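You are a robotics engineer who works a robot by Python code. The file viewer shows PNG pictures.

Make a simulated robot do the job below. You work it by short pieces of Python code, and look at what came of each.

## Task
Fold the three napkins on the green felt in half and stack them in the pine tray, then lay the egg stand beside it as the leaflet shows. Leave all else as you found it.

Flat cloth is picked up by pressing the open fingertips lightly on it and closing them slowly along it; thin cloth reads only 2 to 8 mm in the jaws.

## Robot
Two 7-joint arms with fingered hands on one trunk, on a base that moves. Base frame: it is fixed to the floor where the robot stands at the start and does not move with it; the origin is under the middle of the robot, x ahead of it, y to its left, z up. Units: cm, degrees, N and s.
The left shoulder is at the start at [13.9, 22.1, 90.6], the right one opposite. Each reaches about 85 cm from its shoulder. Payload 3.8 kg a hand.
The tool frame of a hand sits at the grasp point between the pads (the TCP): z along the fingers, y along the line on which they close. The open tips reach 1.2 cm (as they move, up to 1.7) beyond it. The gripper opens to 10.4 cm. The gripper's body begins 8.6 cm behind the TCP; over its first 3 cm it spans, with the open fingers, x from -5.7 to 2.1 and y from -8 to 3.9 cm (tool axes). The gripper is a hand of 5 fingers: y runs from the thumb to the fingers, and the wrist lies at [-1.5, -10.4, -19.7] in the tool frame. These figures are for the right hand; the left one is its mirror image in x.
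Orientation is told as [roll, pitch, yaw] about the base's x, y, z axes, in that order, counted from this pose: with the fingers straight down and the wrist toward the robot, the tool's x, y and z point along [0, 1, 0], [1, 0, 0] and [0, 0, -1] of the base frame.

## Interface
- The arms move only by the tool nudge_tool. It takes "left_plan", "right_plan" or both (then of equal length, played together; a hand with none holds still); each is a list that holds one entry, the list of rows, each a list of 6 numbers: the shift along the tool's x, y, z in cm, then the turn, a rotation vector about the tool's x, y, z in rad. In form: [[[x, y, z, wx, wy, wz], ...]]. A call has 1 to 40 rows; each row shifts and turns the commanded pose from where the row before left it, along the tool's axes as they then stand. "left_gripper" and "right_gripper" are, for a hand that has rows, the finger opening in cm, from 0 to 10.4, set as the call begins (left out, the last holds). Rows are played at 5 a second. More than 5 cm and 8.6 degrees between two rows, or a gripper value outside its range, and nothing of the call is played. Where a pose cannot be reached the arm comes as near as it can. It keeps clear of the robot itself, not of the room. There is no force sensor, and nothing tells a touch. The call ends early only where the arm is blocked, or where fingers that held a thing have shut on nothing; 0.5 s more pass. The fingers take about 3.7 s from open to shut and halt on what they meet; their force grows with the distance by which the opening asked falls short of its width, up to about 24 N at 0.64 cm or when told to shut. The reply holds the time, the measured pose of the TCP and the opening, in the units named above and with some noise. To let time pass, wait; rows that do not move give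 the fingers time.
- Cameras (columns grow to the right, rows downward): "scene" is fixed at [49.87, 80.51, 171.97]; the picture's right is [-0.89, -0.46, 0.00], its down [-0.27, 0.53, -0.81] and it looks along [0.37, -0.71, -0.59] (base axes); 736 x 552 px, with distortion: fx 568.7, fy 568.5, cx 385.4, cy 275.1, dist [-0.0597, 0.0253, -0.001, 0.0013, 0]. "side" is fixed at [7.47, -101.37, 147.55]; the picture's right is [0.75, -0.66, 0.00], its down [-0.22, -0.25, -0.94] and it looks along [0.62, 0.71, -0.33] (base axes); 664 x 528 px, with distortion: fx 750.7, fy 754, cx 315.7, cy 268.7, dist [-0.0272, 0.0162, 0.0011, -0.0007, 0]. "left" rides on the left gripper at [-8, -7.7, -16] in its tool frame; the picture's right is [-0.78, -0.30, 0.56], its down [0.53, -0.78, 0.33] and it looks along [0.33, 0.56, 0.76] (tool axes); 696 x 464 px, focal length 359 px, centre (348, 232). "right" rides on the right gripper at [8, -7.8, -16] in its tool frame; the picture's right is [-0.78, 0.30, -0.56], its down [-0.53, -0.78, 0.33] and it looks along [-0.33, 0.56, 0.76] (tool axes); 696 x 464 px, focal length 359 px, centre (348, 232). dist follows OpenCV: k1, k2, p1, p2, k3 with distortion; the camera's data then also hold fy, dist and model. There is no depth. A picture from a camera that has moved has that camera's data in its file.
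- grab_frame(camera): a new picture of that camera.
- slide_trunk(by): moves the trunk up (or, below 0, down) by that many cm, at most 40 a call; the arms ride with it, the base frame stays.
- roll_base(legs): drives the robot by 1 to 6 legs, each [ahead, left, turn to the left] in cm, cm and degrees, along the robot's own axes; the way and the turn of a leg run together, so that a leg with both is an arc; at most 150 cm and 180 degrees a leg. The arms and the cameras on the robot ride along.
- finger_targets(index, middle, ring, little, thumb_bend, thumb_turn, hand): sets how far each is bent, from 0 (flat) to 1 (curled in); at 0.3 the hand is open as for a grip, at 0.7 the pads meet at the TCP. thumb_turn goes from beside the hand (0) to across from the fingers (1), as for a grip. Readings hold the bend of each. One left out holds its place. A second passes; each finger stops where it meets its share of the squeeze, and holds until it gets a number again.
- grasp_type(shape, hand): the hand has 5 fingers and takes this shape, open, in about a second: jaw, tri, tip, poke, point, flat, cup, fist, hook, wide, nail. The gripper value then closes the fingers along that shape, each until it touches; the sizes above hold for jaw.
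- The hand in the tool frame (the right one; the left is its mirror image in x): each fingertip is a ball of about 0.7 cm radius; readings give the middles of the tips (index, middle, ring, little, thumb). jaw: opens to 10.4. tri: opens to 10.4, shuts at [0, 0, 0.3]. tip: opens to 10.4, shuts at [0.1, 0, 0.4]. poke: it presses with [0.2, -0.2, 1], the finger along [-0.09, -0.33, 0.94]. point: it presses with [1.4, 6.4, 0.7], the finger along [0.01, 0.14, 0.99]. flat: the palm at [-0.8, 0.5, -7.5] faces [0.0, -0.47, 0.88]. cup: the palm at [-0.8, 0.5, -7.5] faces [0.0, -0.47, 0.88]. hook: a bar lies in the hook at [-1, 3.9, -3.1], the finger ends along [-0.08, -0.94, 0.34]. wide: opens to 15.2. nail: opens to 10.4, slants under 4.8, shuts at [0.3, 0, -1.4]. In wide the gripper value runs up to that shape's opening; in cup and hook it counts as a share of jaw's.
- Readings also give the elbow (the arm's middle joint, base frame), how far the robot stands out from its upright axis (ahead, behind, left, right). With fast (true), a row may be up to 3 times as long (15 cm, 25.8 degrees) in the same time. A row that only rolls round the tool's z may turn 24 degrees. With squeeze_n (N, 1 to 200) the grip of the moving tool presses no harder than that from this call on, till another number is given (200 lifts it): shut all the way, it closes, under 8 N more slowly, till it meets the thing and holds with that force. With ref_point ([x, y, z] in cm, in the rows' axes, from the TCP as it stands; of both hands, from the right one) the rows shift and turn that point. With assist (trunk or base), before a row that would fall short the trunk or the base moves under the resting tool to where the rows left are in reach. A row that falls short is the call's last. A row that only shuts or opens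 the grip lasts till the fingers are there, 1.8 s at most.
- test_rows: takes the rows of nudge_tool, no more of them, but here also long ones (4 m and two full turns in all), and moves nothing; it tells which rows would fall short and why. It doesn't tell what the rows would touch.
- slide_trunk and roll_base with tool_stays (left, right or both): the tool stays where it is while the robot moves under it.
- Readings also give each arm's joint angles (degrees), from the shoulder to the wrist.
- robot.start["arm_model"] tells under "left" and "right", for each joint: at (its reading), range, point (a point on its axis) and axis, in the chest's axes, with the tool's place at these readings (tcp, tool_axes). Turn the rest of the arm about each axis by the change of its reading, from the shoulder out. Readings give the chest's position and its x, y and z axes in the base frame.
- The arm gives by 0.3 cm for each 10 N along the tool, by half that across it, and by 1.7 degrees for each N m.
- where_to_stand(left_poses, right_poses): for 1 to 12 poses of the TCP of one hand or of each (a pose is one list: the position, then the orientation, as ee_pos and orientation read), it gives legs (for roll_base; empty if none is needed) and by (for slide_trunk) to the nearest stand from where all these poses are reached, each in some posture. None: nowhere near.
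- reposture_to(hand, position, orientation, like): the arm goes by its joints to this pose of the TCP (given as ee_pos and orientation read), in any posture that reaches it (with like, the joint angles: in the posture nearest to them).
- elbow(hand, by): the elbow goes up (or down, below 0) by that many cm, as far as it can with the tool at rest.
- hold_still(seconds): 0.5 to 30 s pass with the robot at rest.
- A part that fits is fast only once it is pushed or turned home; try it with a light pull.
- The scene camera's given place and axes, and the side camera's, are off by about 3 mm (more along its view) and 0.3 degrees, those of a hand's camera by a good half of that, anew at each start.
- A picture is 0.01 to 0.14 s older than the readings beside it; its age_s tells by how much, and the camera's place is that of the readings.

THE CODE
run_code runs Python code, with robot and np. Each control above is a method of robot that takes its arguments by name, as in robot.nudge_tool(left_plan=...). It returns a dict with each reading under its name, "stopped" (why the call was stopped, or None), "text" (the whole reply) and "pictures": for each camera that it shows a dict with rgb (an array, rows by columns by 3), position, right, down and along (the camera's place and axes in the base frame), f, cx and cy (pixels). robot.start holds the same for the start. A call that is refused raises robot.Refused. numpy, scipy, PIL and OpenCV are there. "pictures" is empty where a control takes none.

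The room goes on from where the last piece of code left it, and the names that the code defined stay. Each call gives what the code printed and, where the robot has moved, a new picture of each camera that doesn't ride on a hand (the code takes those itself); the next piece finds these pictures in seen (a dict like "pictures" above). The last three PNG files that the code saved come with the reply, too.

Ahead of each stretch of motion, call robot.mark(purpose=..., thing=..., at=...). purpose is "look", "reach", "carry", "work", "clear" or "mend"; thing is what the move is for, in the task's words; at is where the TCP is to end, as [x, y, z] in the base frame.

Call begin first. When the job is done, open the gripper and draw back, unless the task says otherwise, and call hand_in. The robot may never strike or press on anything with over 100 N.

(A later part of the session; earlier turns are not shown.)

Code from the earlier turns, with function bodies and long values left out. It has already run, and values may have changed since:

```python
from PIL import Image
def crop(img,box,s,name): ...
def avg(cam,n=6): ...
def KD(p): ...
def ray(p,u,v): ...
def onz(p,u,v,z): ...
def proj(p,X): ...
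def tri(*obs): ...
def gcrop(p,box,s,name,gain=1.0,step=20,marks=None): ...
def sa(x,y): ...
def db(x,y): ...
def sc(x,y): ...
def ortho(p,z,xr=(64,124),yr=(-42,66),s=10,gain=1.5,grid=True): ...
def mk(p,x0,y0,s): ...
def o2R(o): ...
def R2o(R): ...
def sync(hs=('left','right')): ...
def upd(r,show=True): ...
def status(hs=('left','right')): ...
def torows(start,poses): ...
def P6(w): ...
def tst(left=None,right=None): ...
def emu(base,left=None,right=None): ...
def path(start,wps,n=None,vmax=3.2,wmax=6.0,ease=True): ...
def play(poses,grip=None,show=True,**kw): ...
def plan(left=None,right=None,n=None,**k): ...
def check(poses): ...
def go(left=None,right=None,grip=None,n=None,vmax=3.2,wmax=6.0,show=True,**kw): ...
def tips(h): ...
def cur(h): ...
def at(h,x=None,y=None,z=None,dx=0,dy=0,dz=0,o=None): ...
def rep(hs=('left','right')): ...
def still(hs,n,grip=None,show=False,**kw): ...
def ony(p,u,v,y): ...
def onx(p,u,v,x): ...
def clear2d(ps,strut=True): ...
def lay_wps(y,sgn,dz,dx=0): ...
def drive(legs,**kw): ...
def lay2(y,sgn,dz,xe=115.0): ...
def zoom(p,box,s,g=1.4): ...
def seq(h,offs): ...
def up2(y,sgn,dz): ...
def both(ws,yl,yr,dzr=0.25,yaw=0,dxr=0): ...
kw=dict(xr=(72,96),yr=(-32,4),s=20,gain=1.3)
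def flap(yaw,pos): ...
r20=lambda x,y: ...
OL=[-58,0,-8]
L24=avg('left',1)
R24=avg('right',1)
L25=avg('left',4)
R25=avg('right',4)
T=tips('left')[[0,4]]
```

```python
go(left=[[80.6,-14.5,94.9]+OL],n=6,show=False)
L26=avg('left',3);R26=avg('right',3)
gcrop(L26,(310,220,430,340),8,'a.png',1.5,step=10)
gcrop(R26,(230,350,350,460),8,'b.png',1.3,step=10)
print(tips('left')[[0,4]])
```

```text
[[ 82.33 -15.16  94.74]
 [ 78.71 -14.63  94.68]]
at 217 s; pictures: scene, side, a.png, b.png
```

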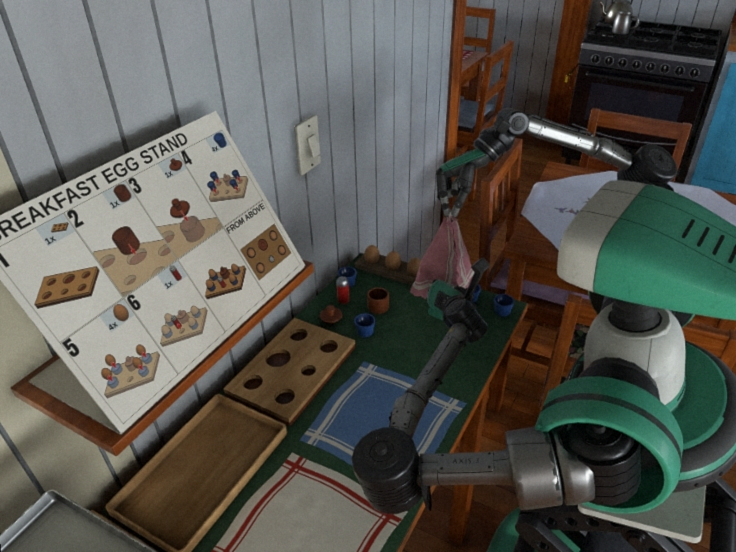

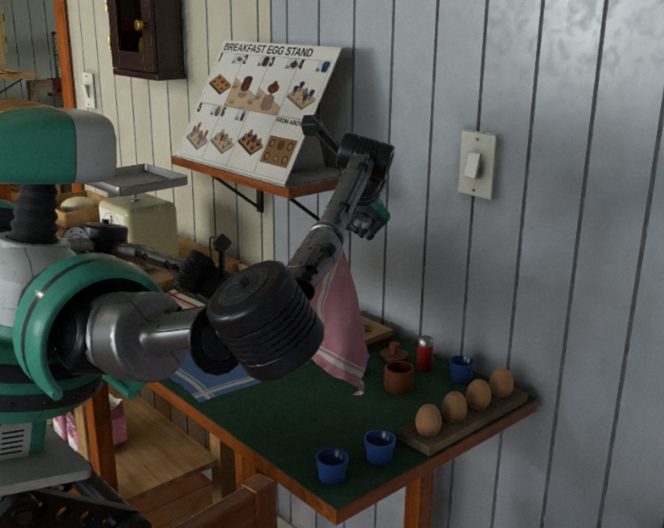

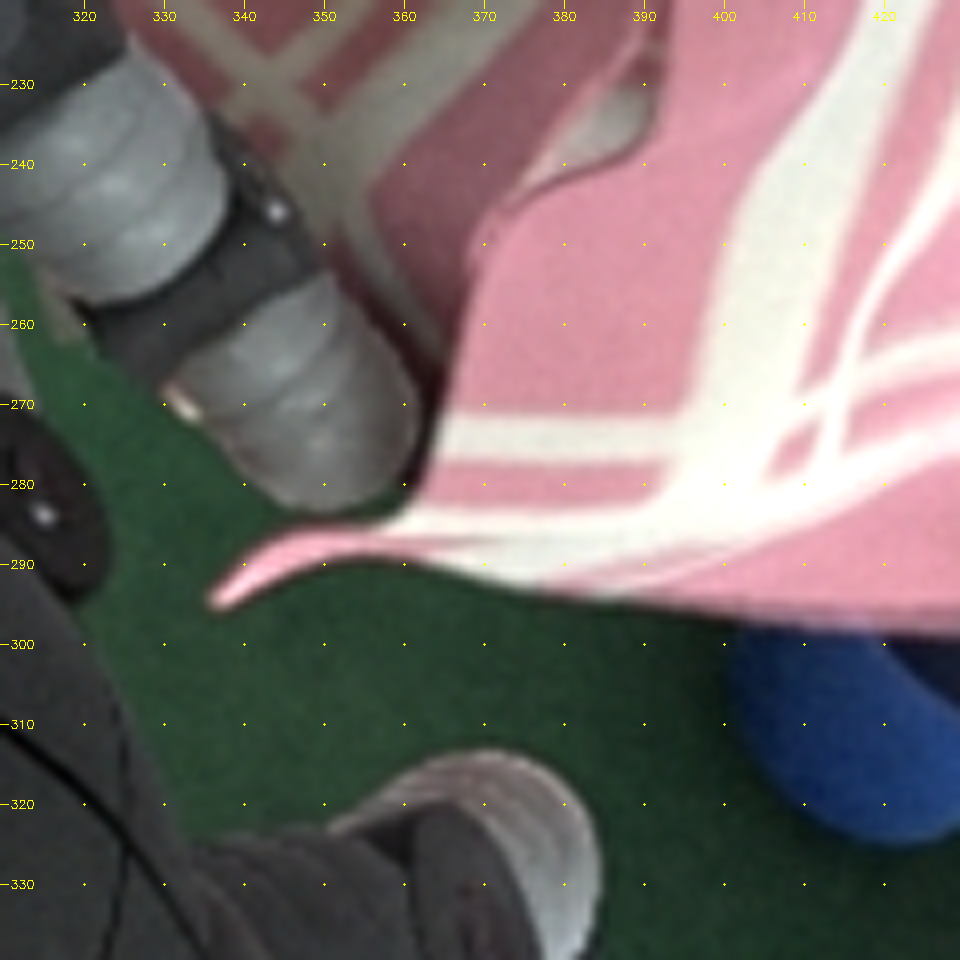

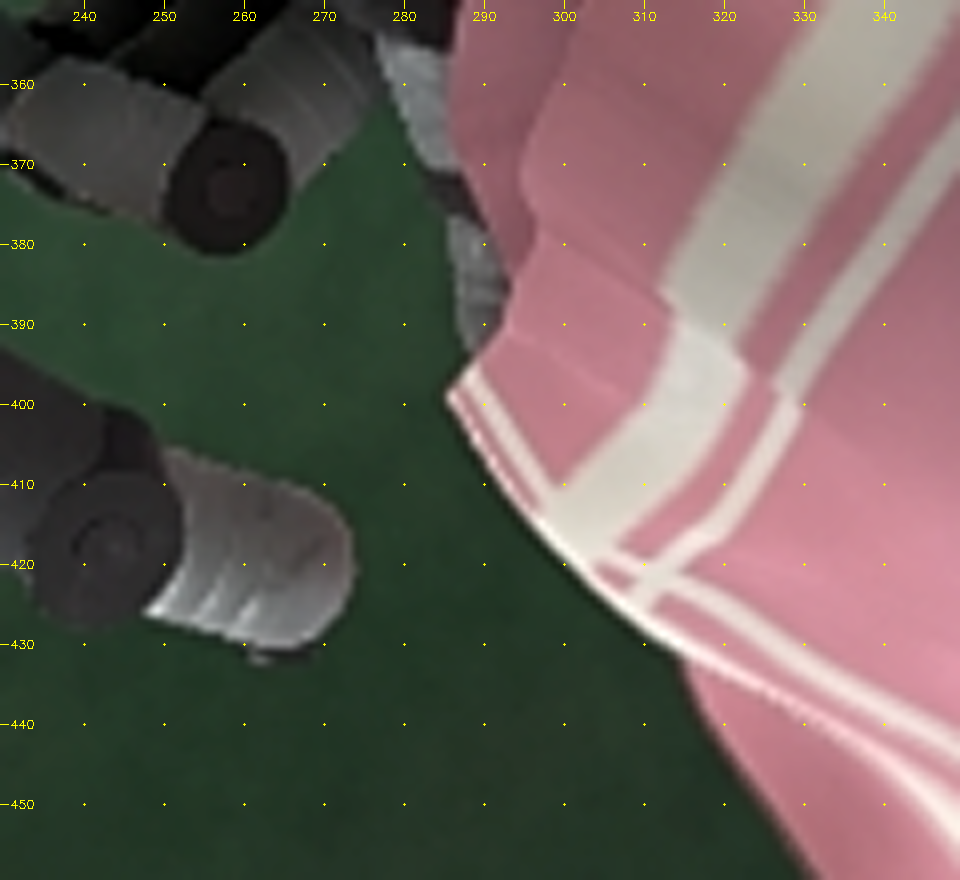

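```python
print(tri((L26,364,274),(R26,288,396)),onz(L26,336,295,93.8))
play({'left':seq('left',[(0.3,-0.08,-0.1),(0.6,-0.15,-0.15),(0.9,-0.2,-0.15),(1.0,-0.2,-0.15)]+[(1.0,-0.2,-0.15)]*4)},grip=0,show=False,squeeze_n=14);rep(['left'])
L27=avg('left',1)
go(left=[at('left',dx=-3.5,dy=2.5,dz=1.2)],n=6,show=False);rep(['left'])
L28=avg('left',2);R28=avg('right',2)
Image.fromarray(np.hstack([zoom(L27,(290,200,450,380),4),zoom(L28,(290,200,450,380),4)])).save('a.png')
Image.fromarray(np.vstack([L28['rgb'],R28['rgb']])).save('b.png')
```

```text
(array([ 81.24, -14.98,  96.12]), [0.0, 0.0]) [ 81.5 -14.3  93.8]
l cmdz 94.75 err [-0.01 -0.15 -0.1 ] oerr [ 0.1  0.1 -0.2] w 0.0 [-0.38 -0.85 -0.02  0.84 -0.3  -5.09  0.72  0.36  0.13]
l cmdz 95.95 err [ 0.03 -0.07 -0.05] oerr [ 0.1  0.1 -0.1] w 0.0 [-0.38 -0.85 -0.02  0.93  0.06 -5.4   0.74  0.42  0.03]
at 224 s; pictures: scene, side, a.png, b.png
```

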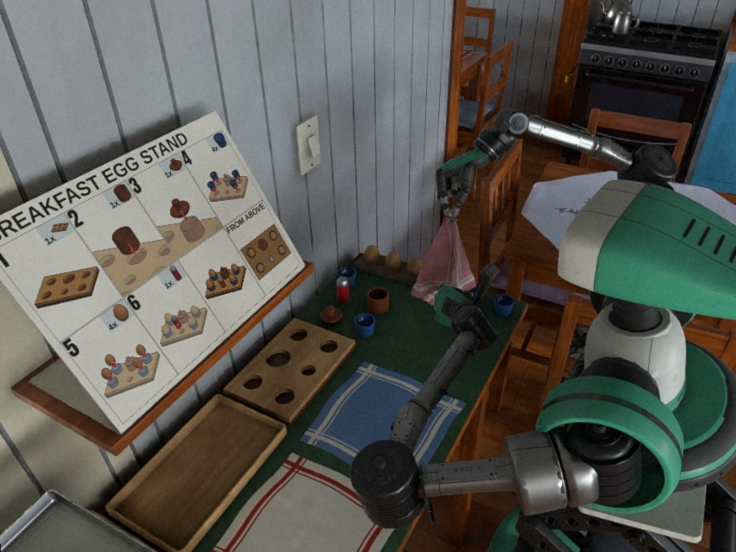

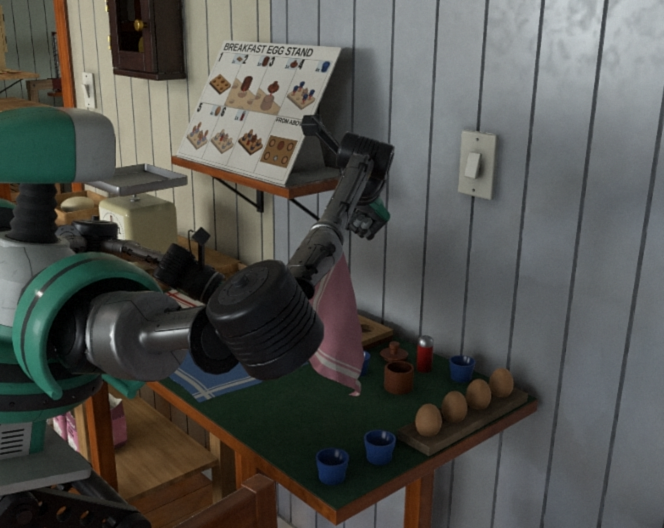

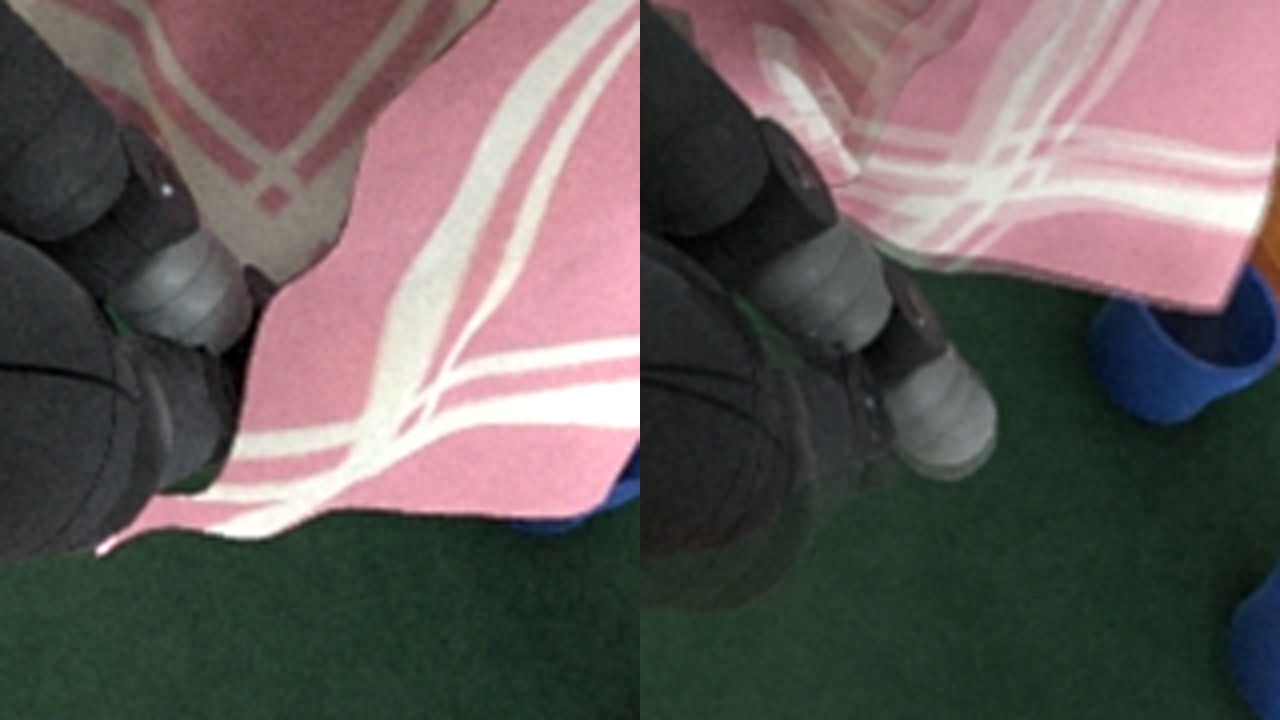

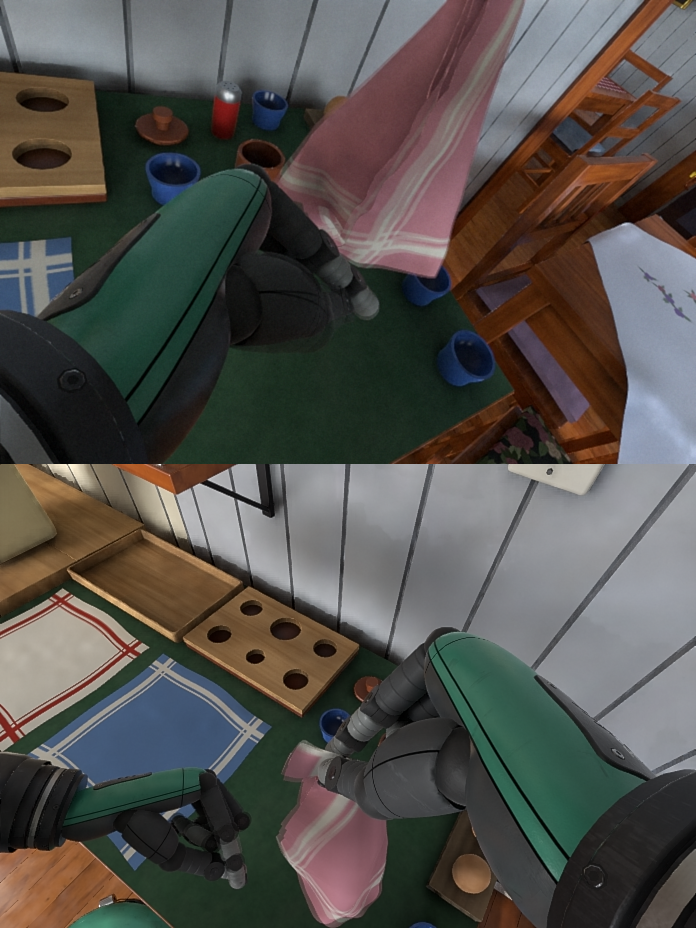

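```python
go(left=[[80.5,-10.8,98.0]+OL],grip=2.4,n=8,show=False);rep()
L29=avg('left',3);R29=avg('right',3)
gcrop(L29,(290,170,530,390),4.5,'a.png',1.4)
gcrop(R29,(190,300,410,464),5,'b.png',1.3)
```

```text
l cmdz 98.00 err [-0.01 -0.11 -0.09] oerr [ 0.1  0.1 -0.1] w 2.47 [ 0.02  1.96  0.4   0.9  -0.37 -4.76  0.15 -1.94  0.36]
r cmdz 113.00 err [ 0.03 -0.11 -0.08] oerr [-0.1  0.1  0.2] w 0.0 [ 0.12  0.75  0.49 -0.88 -0.16 -5.77  0.02 -0.67  0.39]
at 230 s; pictures: scene, side, a.png, b.png
```

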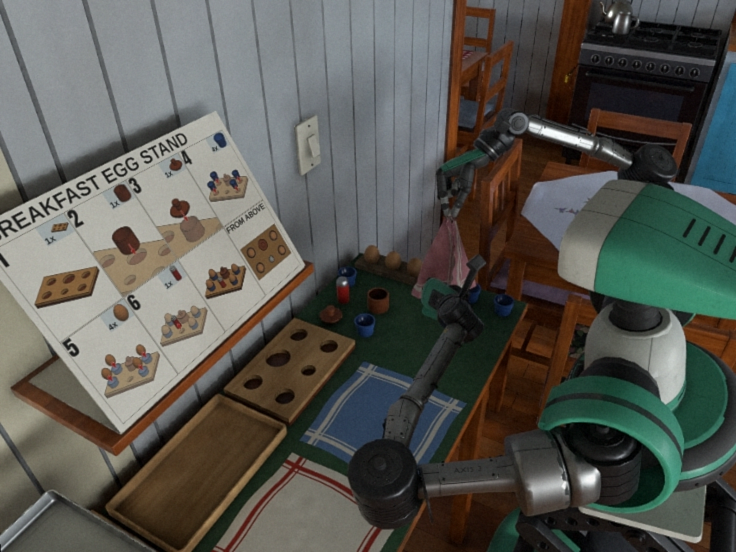

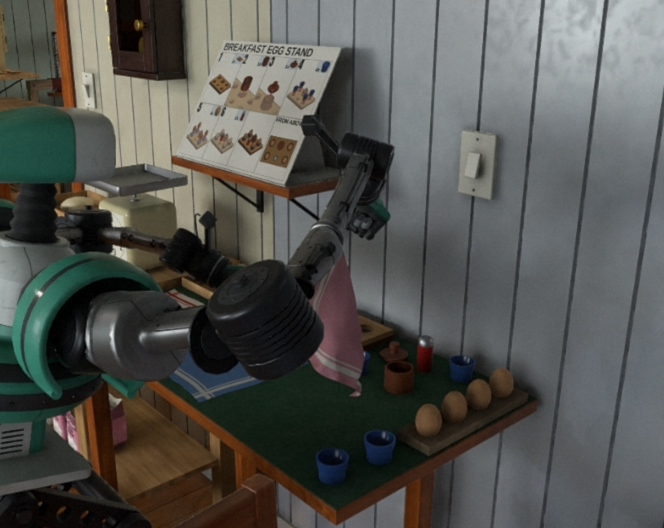

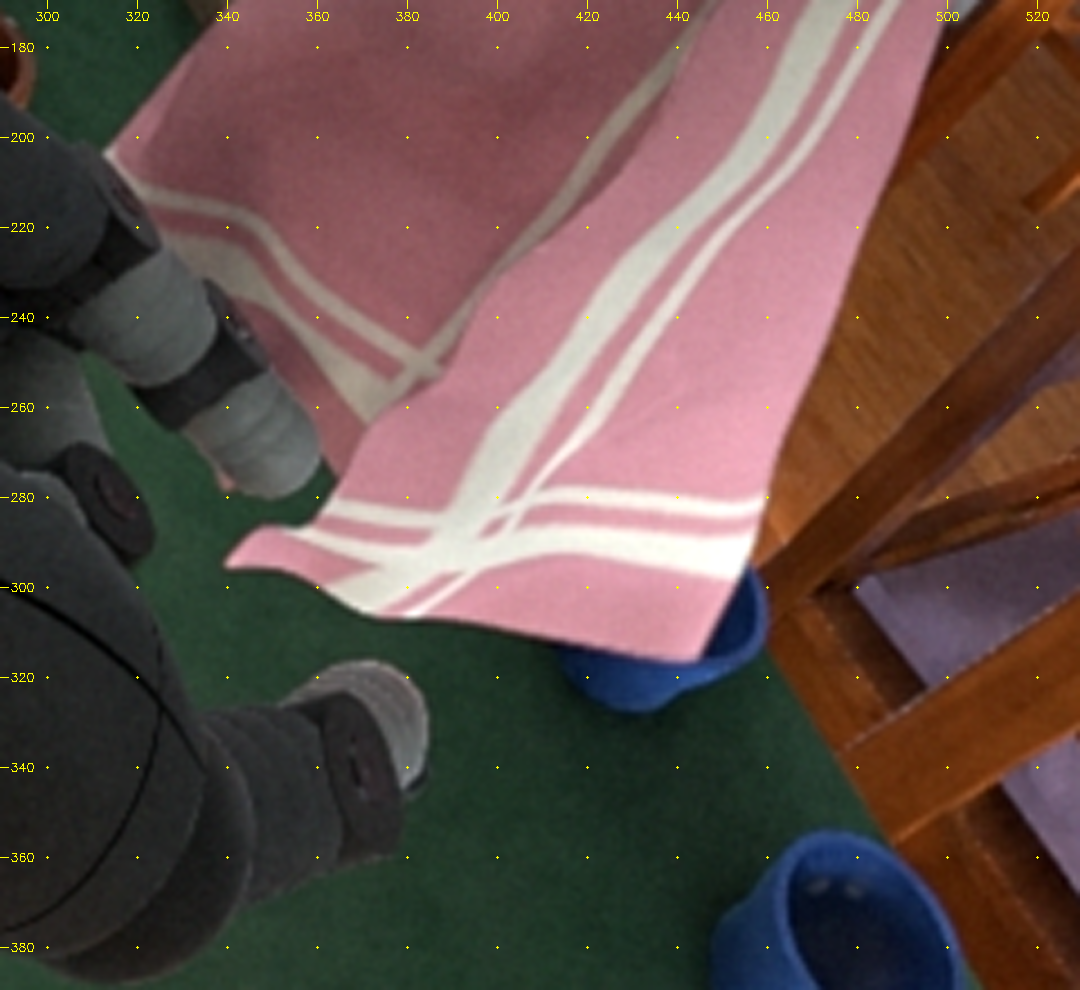

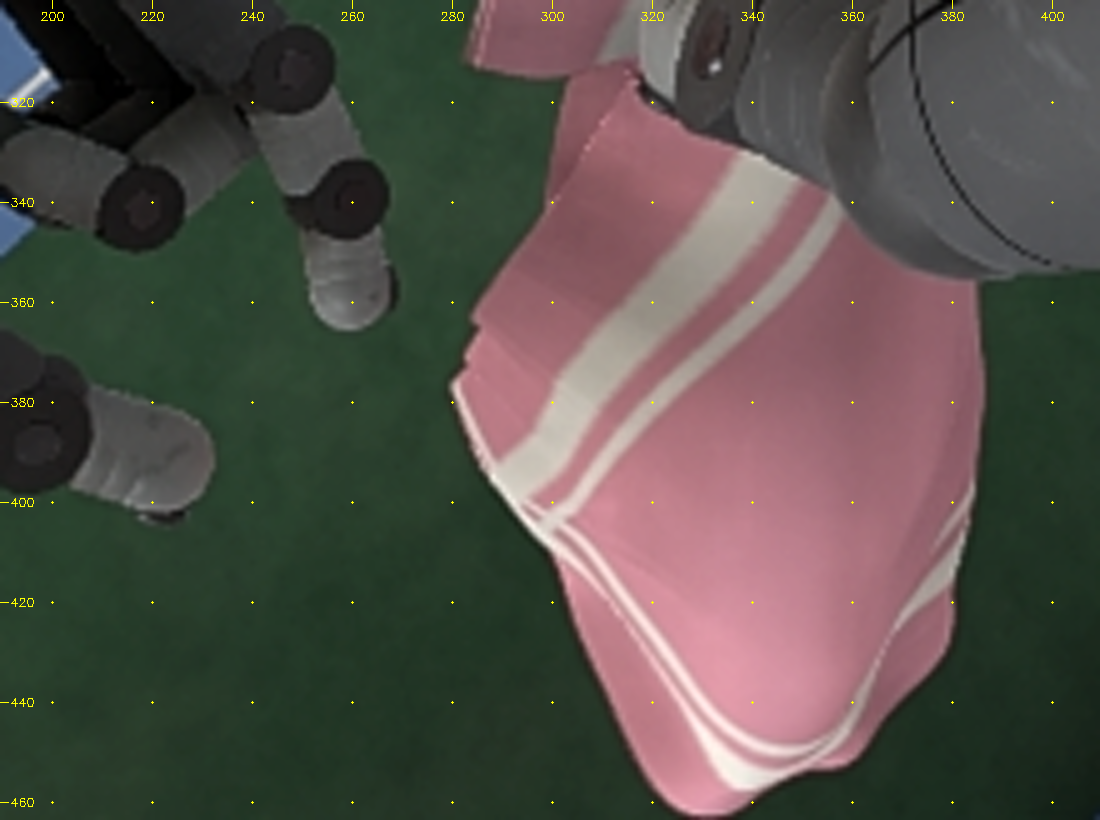

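```python
print('edge thin',tri((L29,363,282),(R29,281,377)))
print('thin cross',tri((L29,403,283),(R29,300,403)))
print('thick/thin',tri((L29,393,284),(R29,292,396)))
print('edge up',tri((L29,387,254),(R29,285,363)))
print('tip',[onz(L29,340,295,z) for z in (94,93,92)])
print('far thin cross',[onz(L29,384,250,z) for z in (95,94,93)])
```

```text
edge thin (array([ 82.22, -13.4 ,  95.87]), [0.01, 0.01])
thin cross (array([ 81.41, -16.17,  96.03]), [0.02, 0.02])
thick/thin (array([ 81.46, -15.26,  96.16]), [0.02, 0.02])
edge up (array([ 82.62, -13.72,  98.77]), [0.33, 0.33])
tip [array([ 82.57, -12.6 ,  94.  ]), array([ 83.01, -13.23,  93.  ]), array([ 83.45, -13.85,  92.  ])]
far thin cross [array([ 84.79, -17.13,  95.  ]), array([ 85.38, -18.04,  94.  ]), array([ 85.97, -18.94,  93.  ])]
at 230 s; pictures: none, as the robot has not moved
```

```python
OL=[-58,0,-14]; Rl=o2R(OL); G=np.array([81.75,-15.3,95.5])-0.35*Rl[:,2]
go(left=[list(G-3.5*Rl[:,2])+OL,list(G)+OL],n=7,show=False)
L30=avg('left',1)
still(['left'],7,grip=0.05,squeeze_n=8);rep(['left'])
L31=avg('left',1);R31=avg('right',1)
Image.fromarray(np.hstack([zoom(L30,(290,200,450,380),3.3),zoom(L31,(290,200,450,380),3.3),zoom(R31,(220,284,380,464),3.3)])).save('a.png')
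```

```text
l cmdz 95.69 err [ 0.03 -0.12 -0.09] oerr [ 0.1  0.1 -0. ] w 0.0 [-0.23  0.18  0.39  0.98 -0.4  -5.68  0.31 -0.7   0.44]
at 237 s; pictures: scene, side, a.png
```

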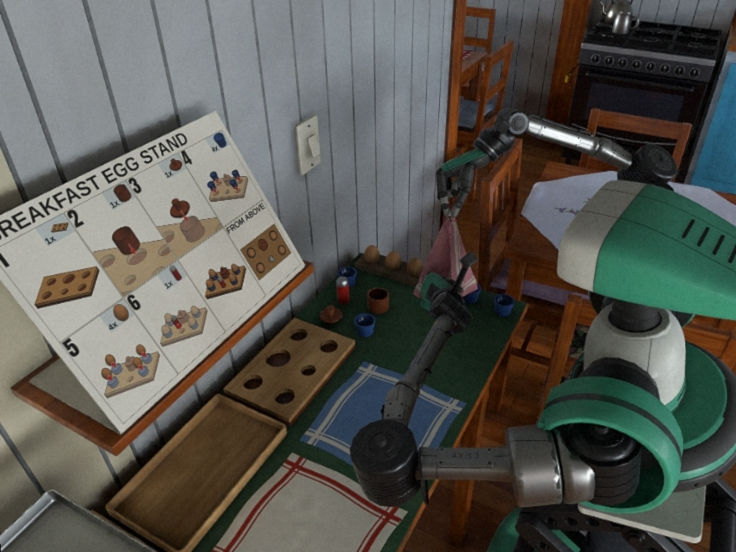

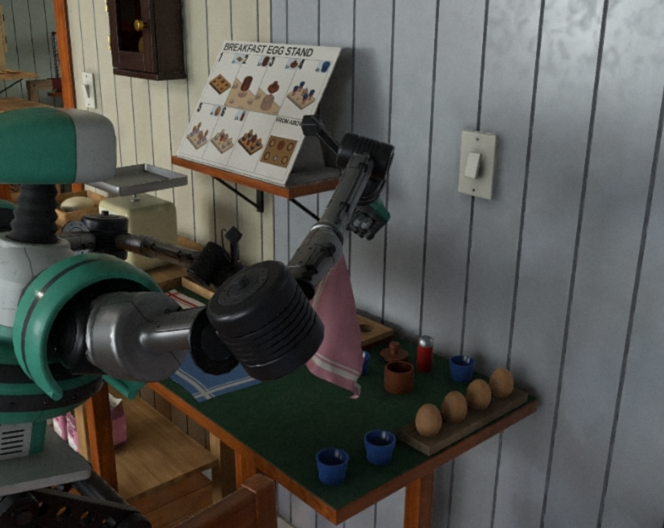

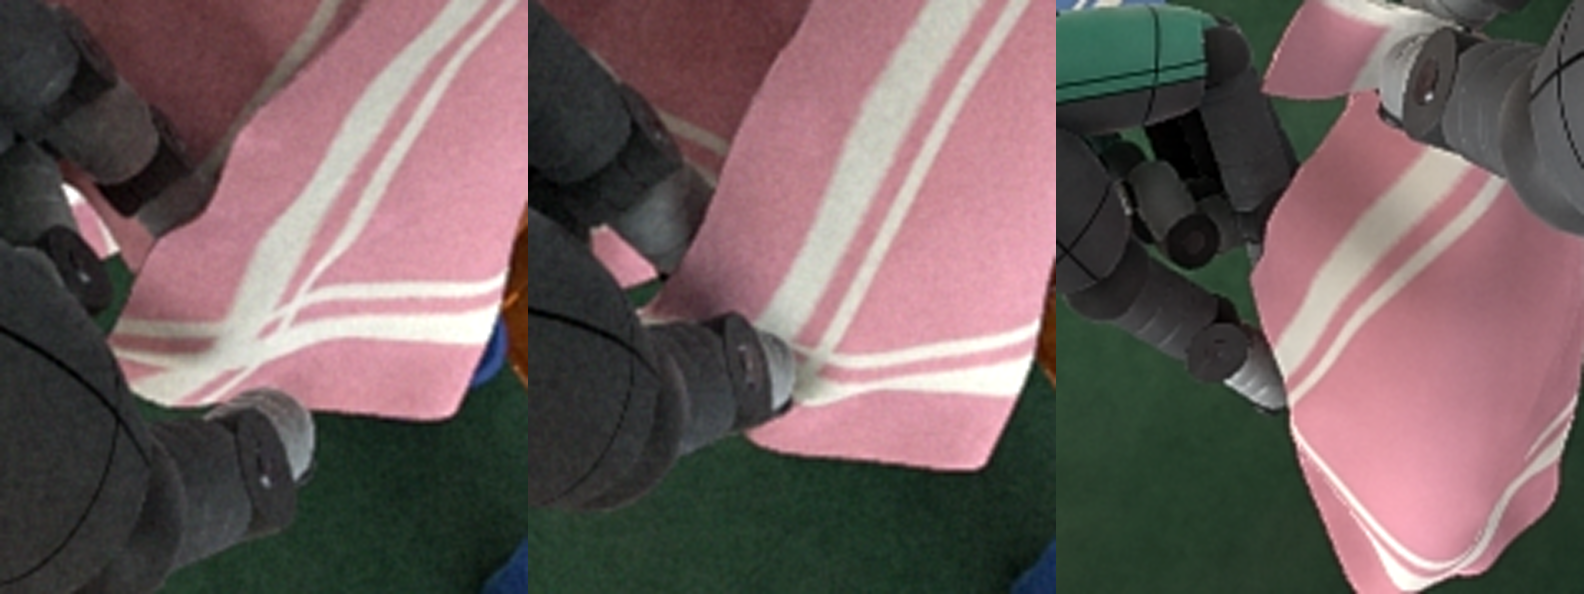

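```python
robot.mark(purpose='mend',thing='pink napkin (hang it flat)',at=[82,-5.8,105.5])
Lw=[[81,-11,96.8,-48,0,-10],[81.5,-6.8,100.7,-32,0,-5],[82,-5.5,105.2,-18,0,0]]
Rw=[[84.3,-19,111.5,35,0,10],[83,-21.3,108.8,38,0,5],[82,-22.5,105.8,40,0,0]]
ps=plan(left=Lw,right=Rw,vmax=1.8,wmax=4.5)
print(len(ps['left']),np.array([np.linalg.norm(a[0]-b[0]) for a,b in zip(ps['left'],ps['right'])]))
assert check(ps)
play(ps);rep()
L32=avg('left',1);R32=avg('right',1);D32=avg('side',1);S32=avg('scene',1)
Image.fromarray(np.vstack([L32['rgb'],R32['rgb']])).save('a.png')
gcrop(D32,(220,260,400,460),4.5,'b.png',1.6)
```

```text
14 [17.67 17.53 17.35 17.16 16.98 16.83 16.75 16.72 16.65 16.67 16.78 16.91
 16.98 17.01]
t 241.1 stopped None base [38.15, 4.18, 0.0]
  left [ 81.97  -5.63 105.13] [-17.9  -0.1  -0.1] w 0.0 err [-0.03 -0.13 -0.07] elbow [ 71.6   34.38 118.01]
  right [ 81.99 -22.52 105.72] [39.9  0.2  0.2] w 0.0 err [-0.01 -0.02 -0.08] elbow [ 45.7  -46.69 102.49]
l cmdz 105.20 err [-0.03 -0.13 -0.07] oerr [ 0.1 -0.1 -0.1] w 0.0 [-0.23  0.35  0.45  0.84 -0.21 -5.85  0.35 -0.55  0.26]
r cmdz 105.80 err [-0.01 -0.02 -0.08] oerr [-0.1  0.2  0.2] w 0.0 [ 0.12  0.75  0.49 -0.88 -0.16 -5.77  0.02 -0.67  0.39]
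at 243 s; pictures: scene, side, a.png, b.png
```

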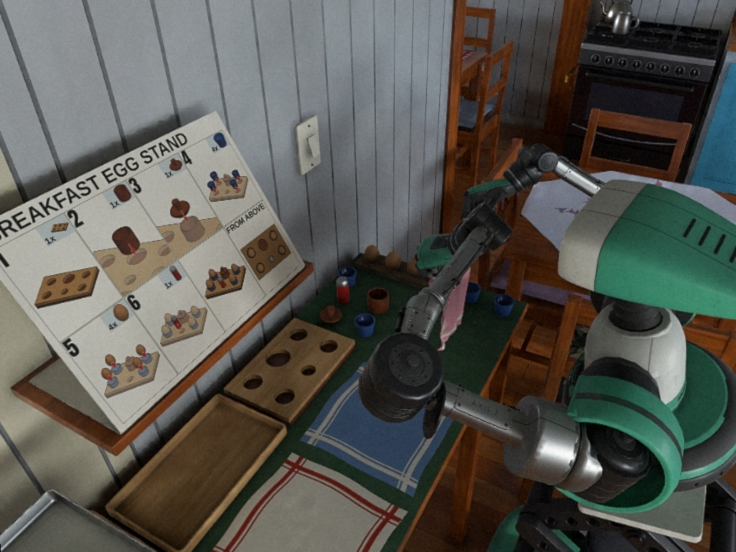

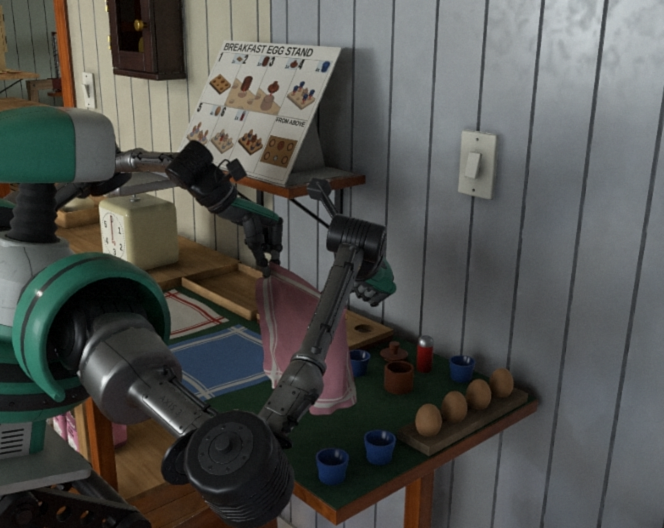

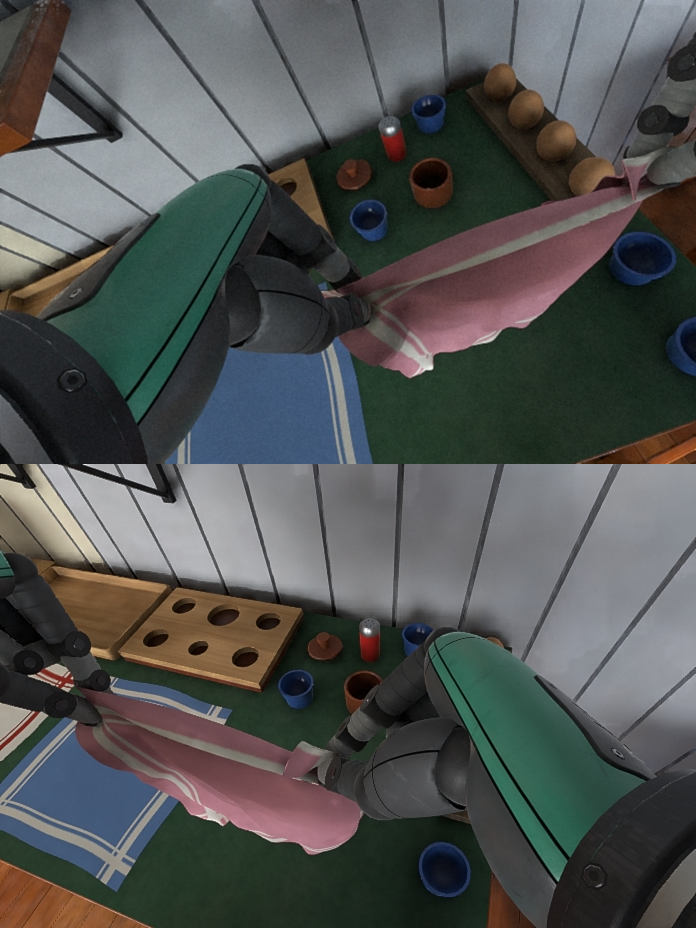

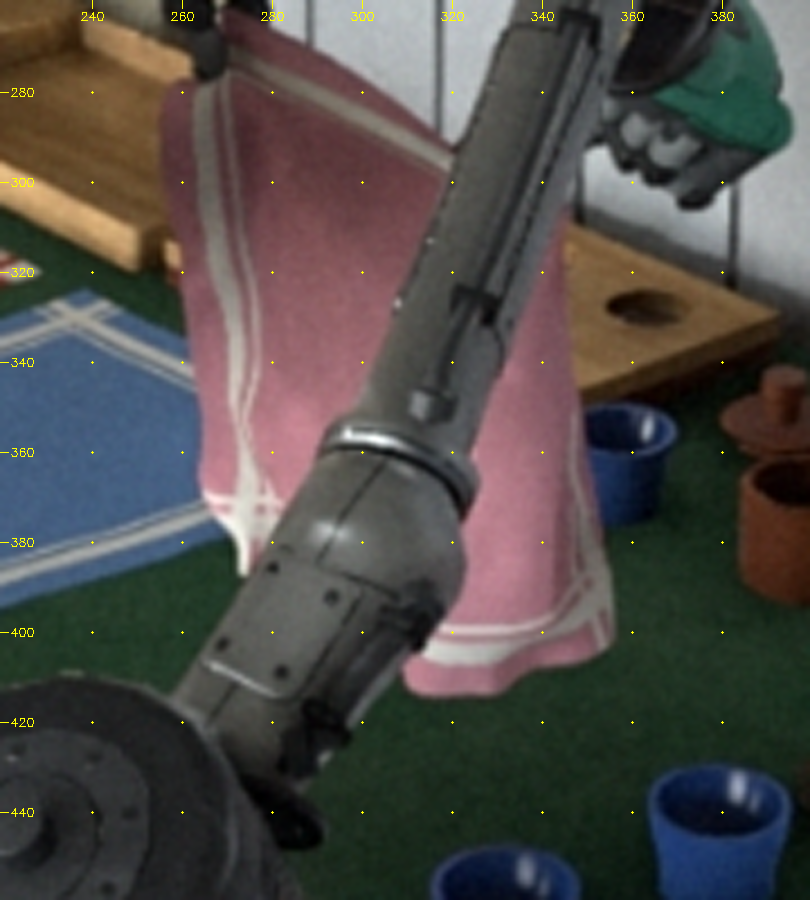

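```python
robot.mark(purpose='mend',thing='pink napkin (spread it on the felt)',at=[73.6,-3.5,82.4])
xs=[(90,105.2),(96.3,104.2),(95.2,101.8),(89,96),(81,88.8),(73.6,82.5)]
rl=[-18,-17,-17,-16,-15,-14]; rr=[38,36,34,30,25,20]; pt=[-4,-8,-8,-3,3,8]
Lw=[[x,-3.6,z,a,p,0] for (x,z),a,p in zip(xs,rl,pt)]; Lw[0][1]=-4.3
Rw=[[x,-20.6,z+0.5,a,p,0] for (x,z),a,p in zip(xs,rr,pt)]; Rw[0][1]=-21.3
ps=plan(left=Lw,right=Rw,vmax=2.0,wmax=4.5)
print(len(ps['left']))
assert check(ps)
play(ps);rep()
L33=avg('left',1);R33=avg('right',1);D33=avg('side',1);S33=avg('scene',1)
kw=dict(xr=(68,102),yr=(-32,4),s=20,gain=1.3)
Image.fromarray(np.vstack([np.hstack([ortho(L33,80.35,**kw),ortho(R33,80.65,**kw)]),np.hstack([ortho(S33,80.3,**kw),ortho(D33,80.3,**kw)])])).save('a.png')
```

```text
33
right hand would fall short: row 30, 32 (row 30: joint 4 at its end (1 is at the shoulder); short by 0.9 cm and 1.0 degrees; the last pose is in reach with the trunk moved by 5.0 cm; with assist the robot looks for a place from which the rows are in reach)
left fingertips at the last pose, as now bent (base frame): [[73.9, -4.0, 82.1], [74.1, -1.4, 88.0], [74.0, 0.3, 88.2], [73.9, 1.6, 88.5], [72.9, -3.4, 82.2]]
right fingertips at the last pose, as now bent (base frame): [[74.3, -20.4, 82.4], [74.1, -23.5, 88.0], [74.0, -25.3, 88.3], [73.9, -26.6, 88.2], [72.9, -20.5, 82.6]]
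Traceback (most recent call last):
  File "code85", line 9, in <module>
    assert check(ps)
           ~~~~~^^^^
AssertionError
at 243 s; pictures: scene, side
```

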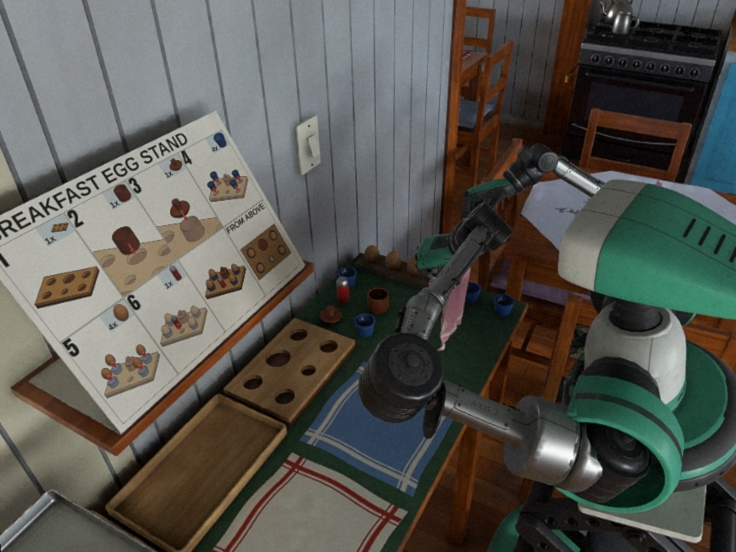

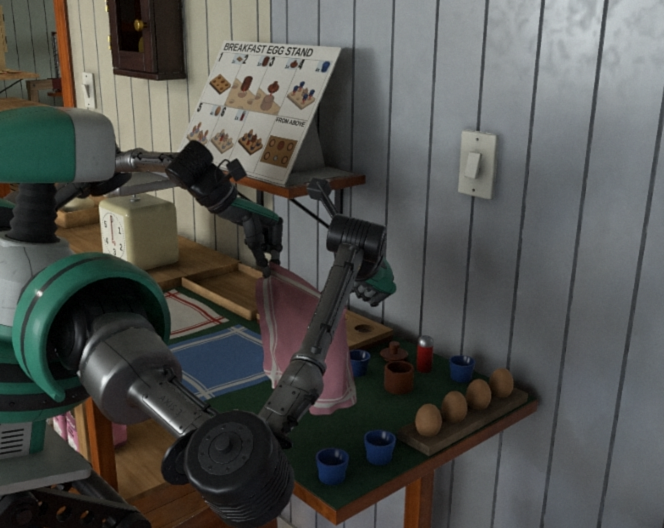

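```python
xs=[(90,105.2),(96.3,104.2),(95.2,101.8),(89,96),(81,88.8),(74.0,82.6)]
rl=[-18,-17,-17,-16,-15,-14]; rr=[33,27,25,22,21,20]; pt=[-4,-6,-5,0,8,15]
Lw=[[x,-3.6,z,a,p,0] for (x,z),a,p in zip(xs,rl,pt)]; Lw[0][1]=-4.3
Rw=[[x,-20.6,z+0.5,a,p,0] for (x,z),a,p in zip(xs,rr,pt)]; Rw[0][1]=-21.3
ps=plan(left=Lw,right=Rw,vmax=2.0,wmax=4.5)
assert check(ps)
play(ps);rep()
L33=avg('left',1);R33=avg('right',1);D33=avg('side',1);S33=avg('scene',1)
kw=dict(xr=(68,102),yr=(-32,4),s=20,gain=1.3)
Image.fromarray(np.vstack([np.hstack([ortho(L33,80.35,**kw),ortho(R33,80.65,**kw)]),np.hstack([ortho(S33,80.3,**kw),ortho(D33,80.3,**kw)])])).save('a.png')
```

```text
t 249.5 stopped None base [38.15, 4.18, 0.0]
  left [73.95 -3.68 82.49] [-13.7  15.3   0.3] w 0.0 err [-0.05 -0.08 -0.11] elbow [ 73.29  34.78 107.52]
  right [ 74.03 -20.6   83.01] [20.  14.7 -0.3] w 0.0 err [ 0.03  0.   -0.09] elbow [ 40.19 -44.5   96.8 ]
l cmdz 82.60 err [-0.05 -0.08 -0.11] oerr [0.3 0.3 0.3] w 0.0 [-0.23  0.35  0.45  0.84 -0.21 -5.85  0.35 -0.55  0.26]
r cmdz 83.10 err [ 0.03  0.   -0.09] oerr [ 0.  -0.3 -0.3] w 0.0 [ 0.11  0.55  0.47 -0.88 -0.16 -5.77  0.02 -0.67  0.39]
at 250 s; pictures: scene, side, a.png
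```

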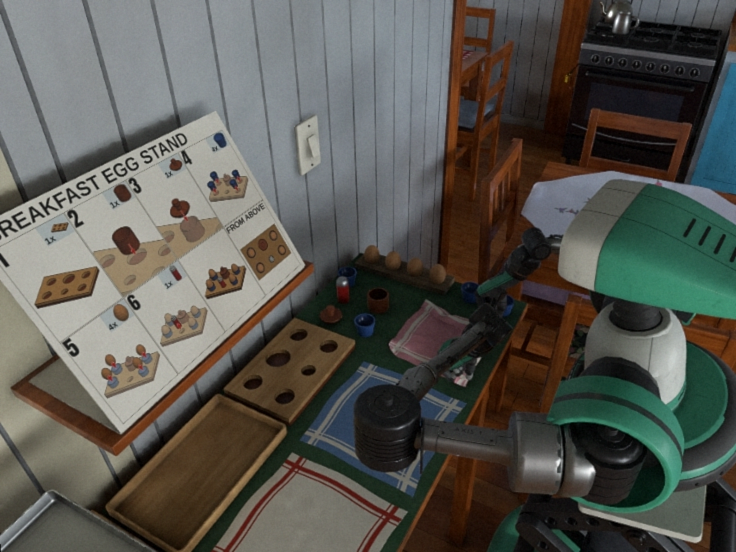

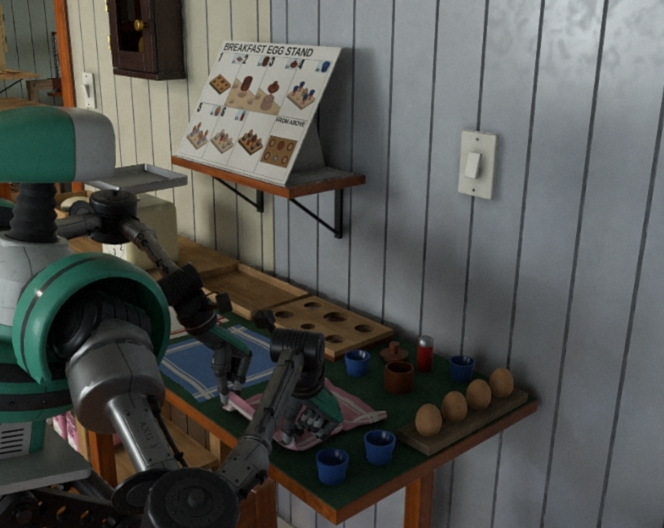

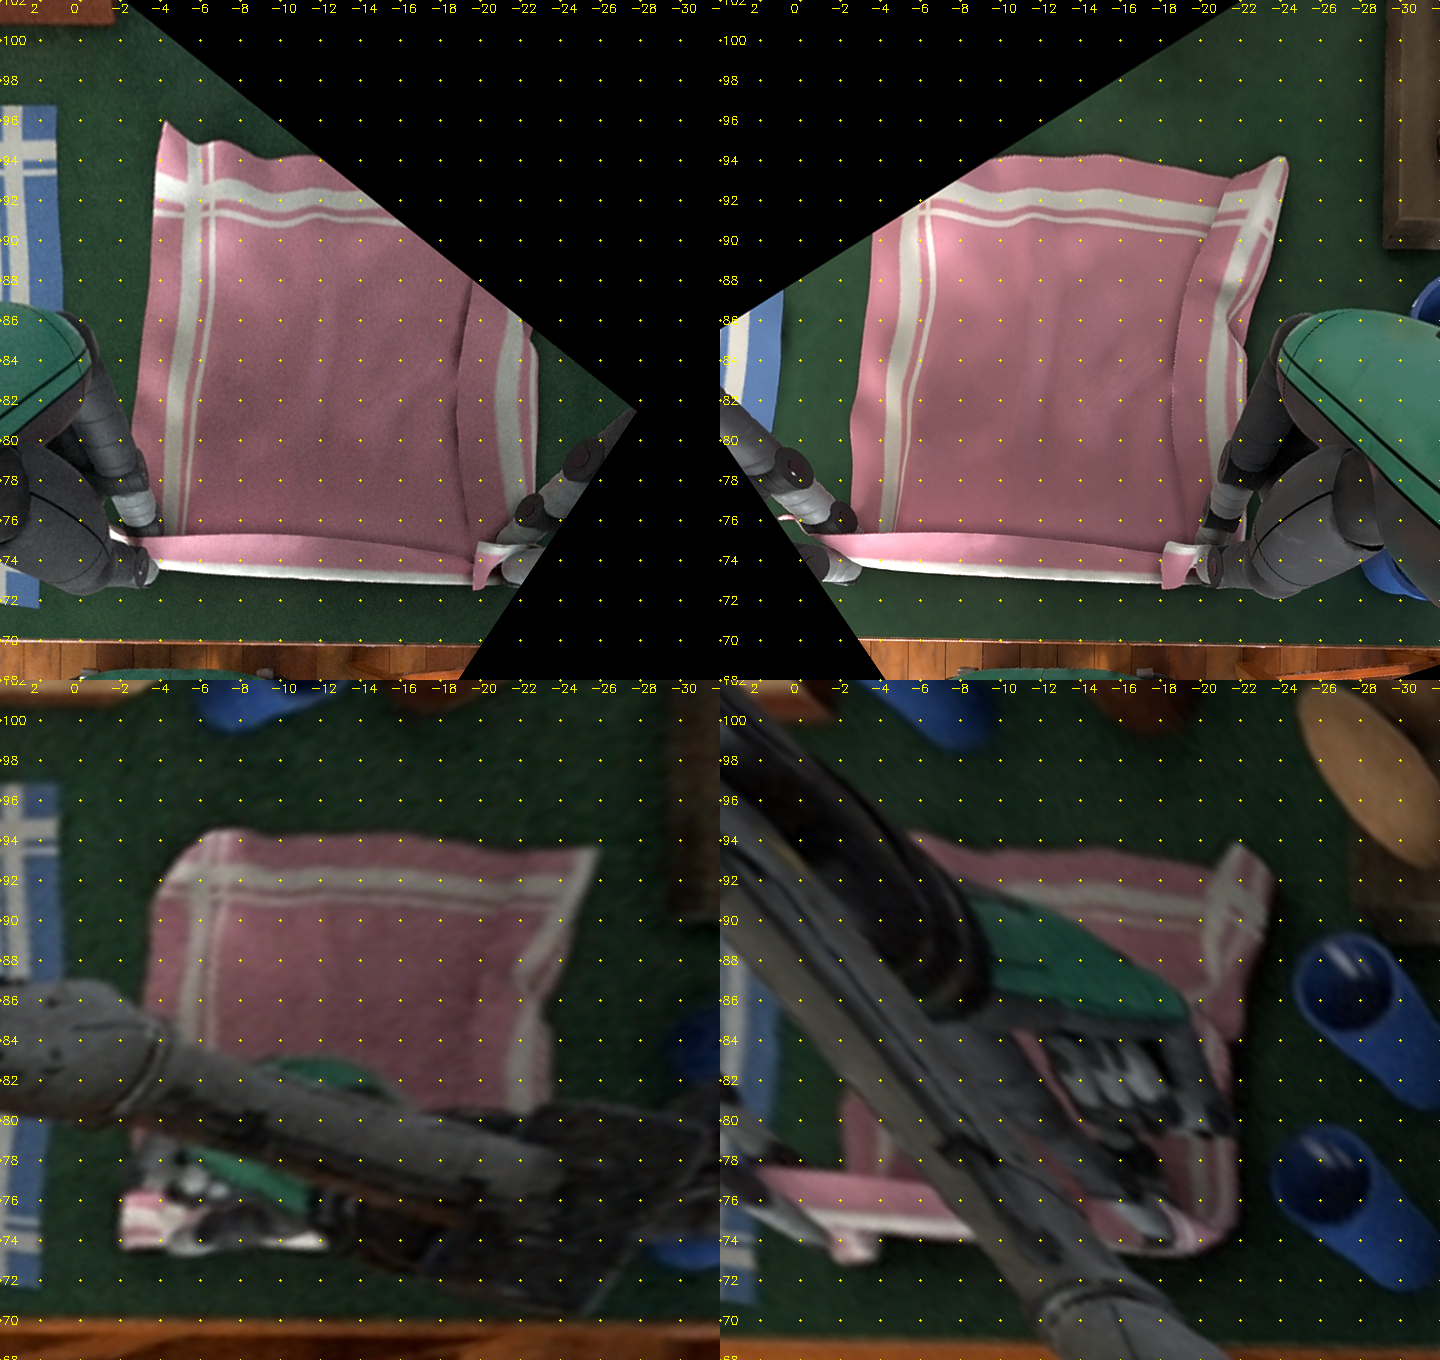

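```python
robot.mark(purpose='mend',thing='pink napkin (let go of the spread napkin)',at=[78,-3.6,88])
go(left=[at('left',dx=-1.6,dz=-0.2,o=[-14,15,0])],right=[at('right',dx=-0.6,dz=-0.1,o=[20,17,0])],n=7,grip=3.0,show=False)
go(left=[[73,-3.6,85.5,-13,13,0],[80,-4.5,89,-8,3,0]],right=[[74,-21,86,19,16,0],[80,-24.5,89.3,8,3,0]],vmax=2.0,grip=4.5)
L34=avg('left',2);R34=avg('right',2);D34=avg('side',2);S34=avg('scene',2)
kw=dict(xr=(68,102),yr=(-32,4),s=20,gain=1.3)
Image.fromarray(np.vstack([np.hstack([ortho(L34,80.35,**kw),ortho(R34,80.65,**kw)]),np.hstack([ortho(S34,80.3,**kw),ortho(D34,80.3,**kw)])])).save('a.png')
```

```text
t 253.5 stopped None base [38.15, 4.18, 0.0]
  left [79.97 -4.55 88.93] [-7.9  2.8  0. ] w 4.33 err [-0.03 -0.05 -0.07] elbow [ 73.7   32.19 112.18]
  right [ 80.06 -24.6   89.26] [7.9 3.  0.1] w 4.29 err [ 0.06 -0.1  -0.04] elbow [ 43.98 -46.31 100.9 ]
at 253 s; pictures: scene, side, a.png
```

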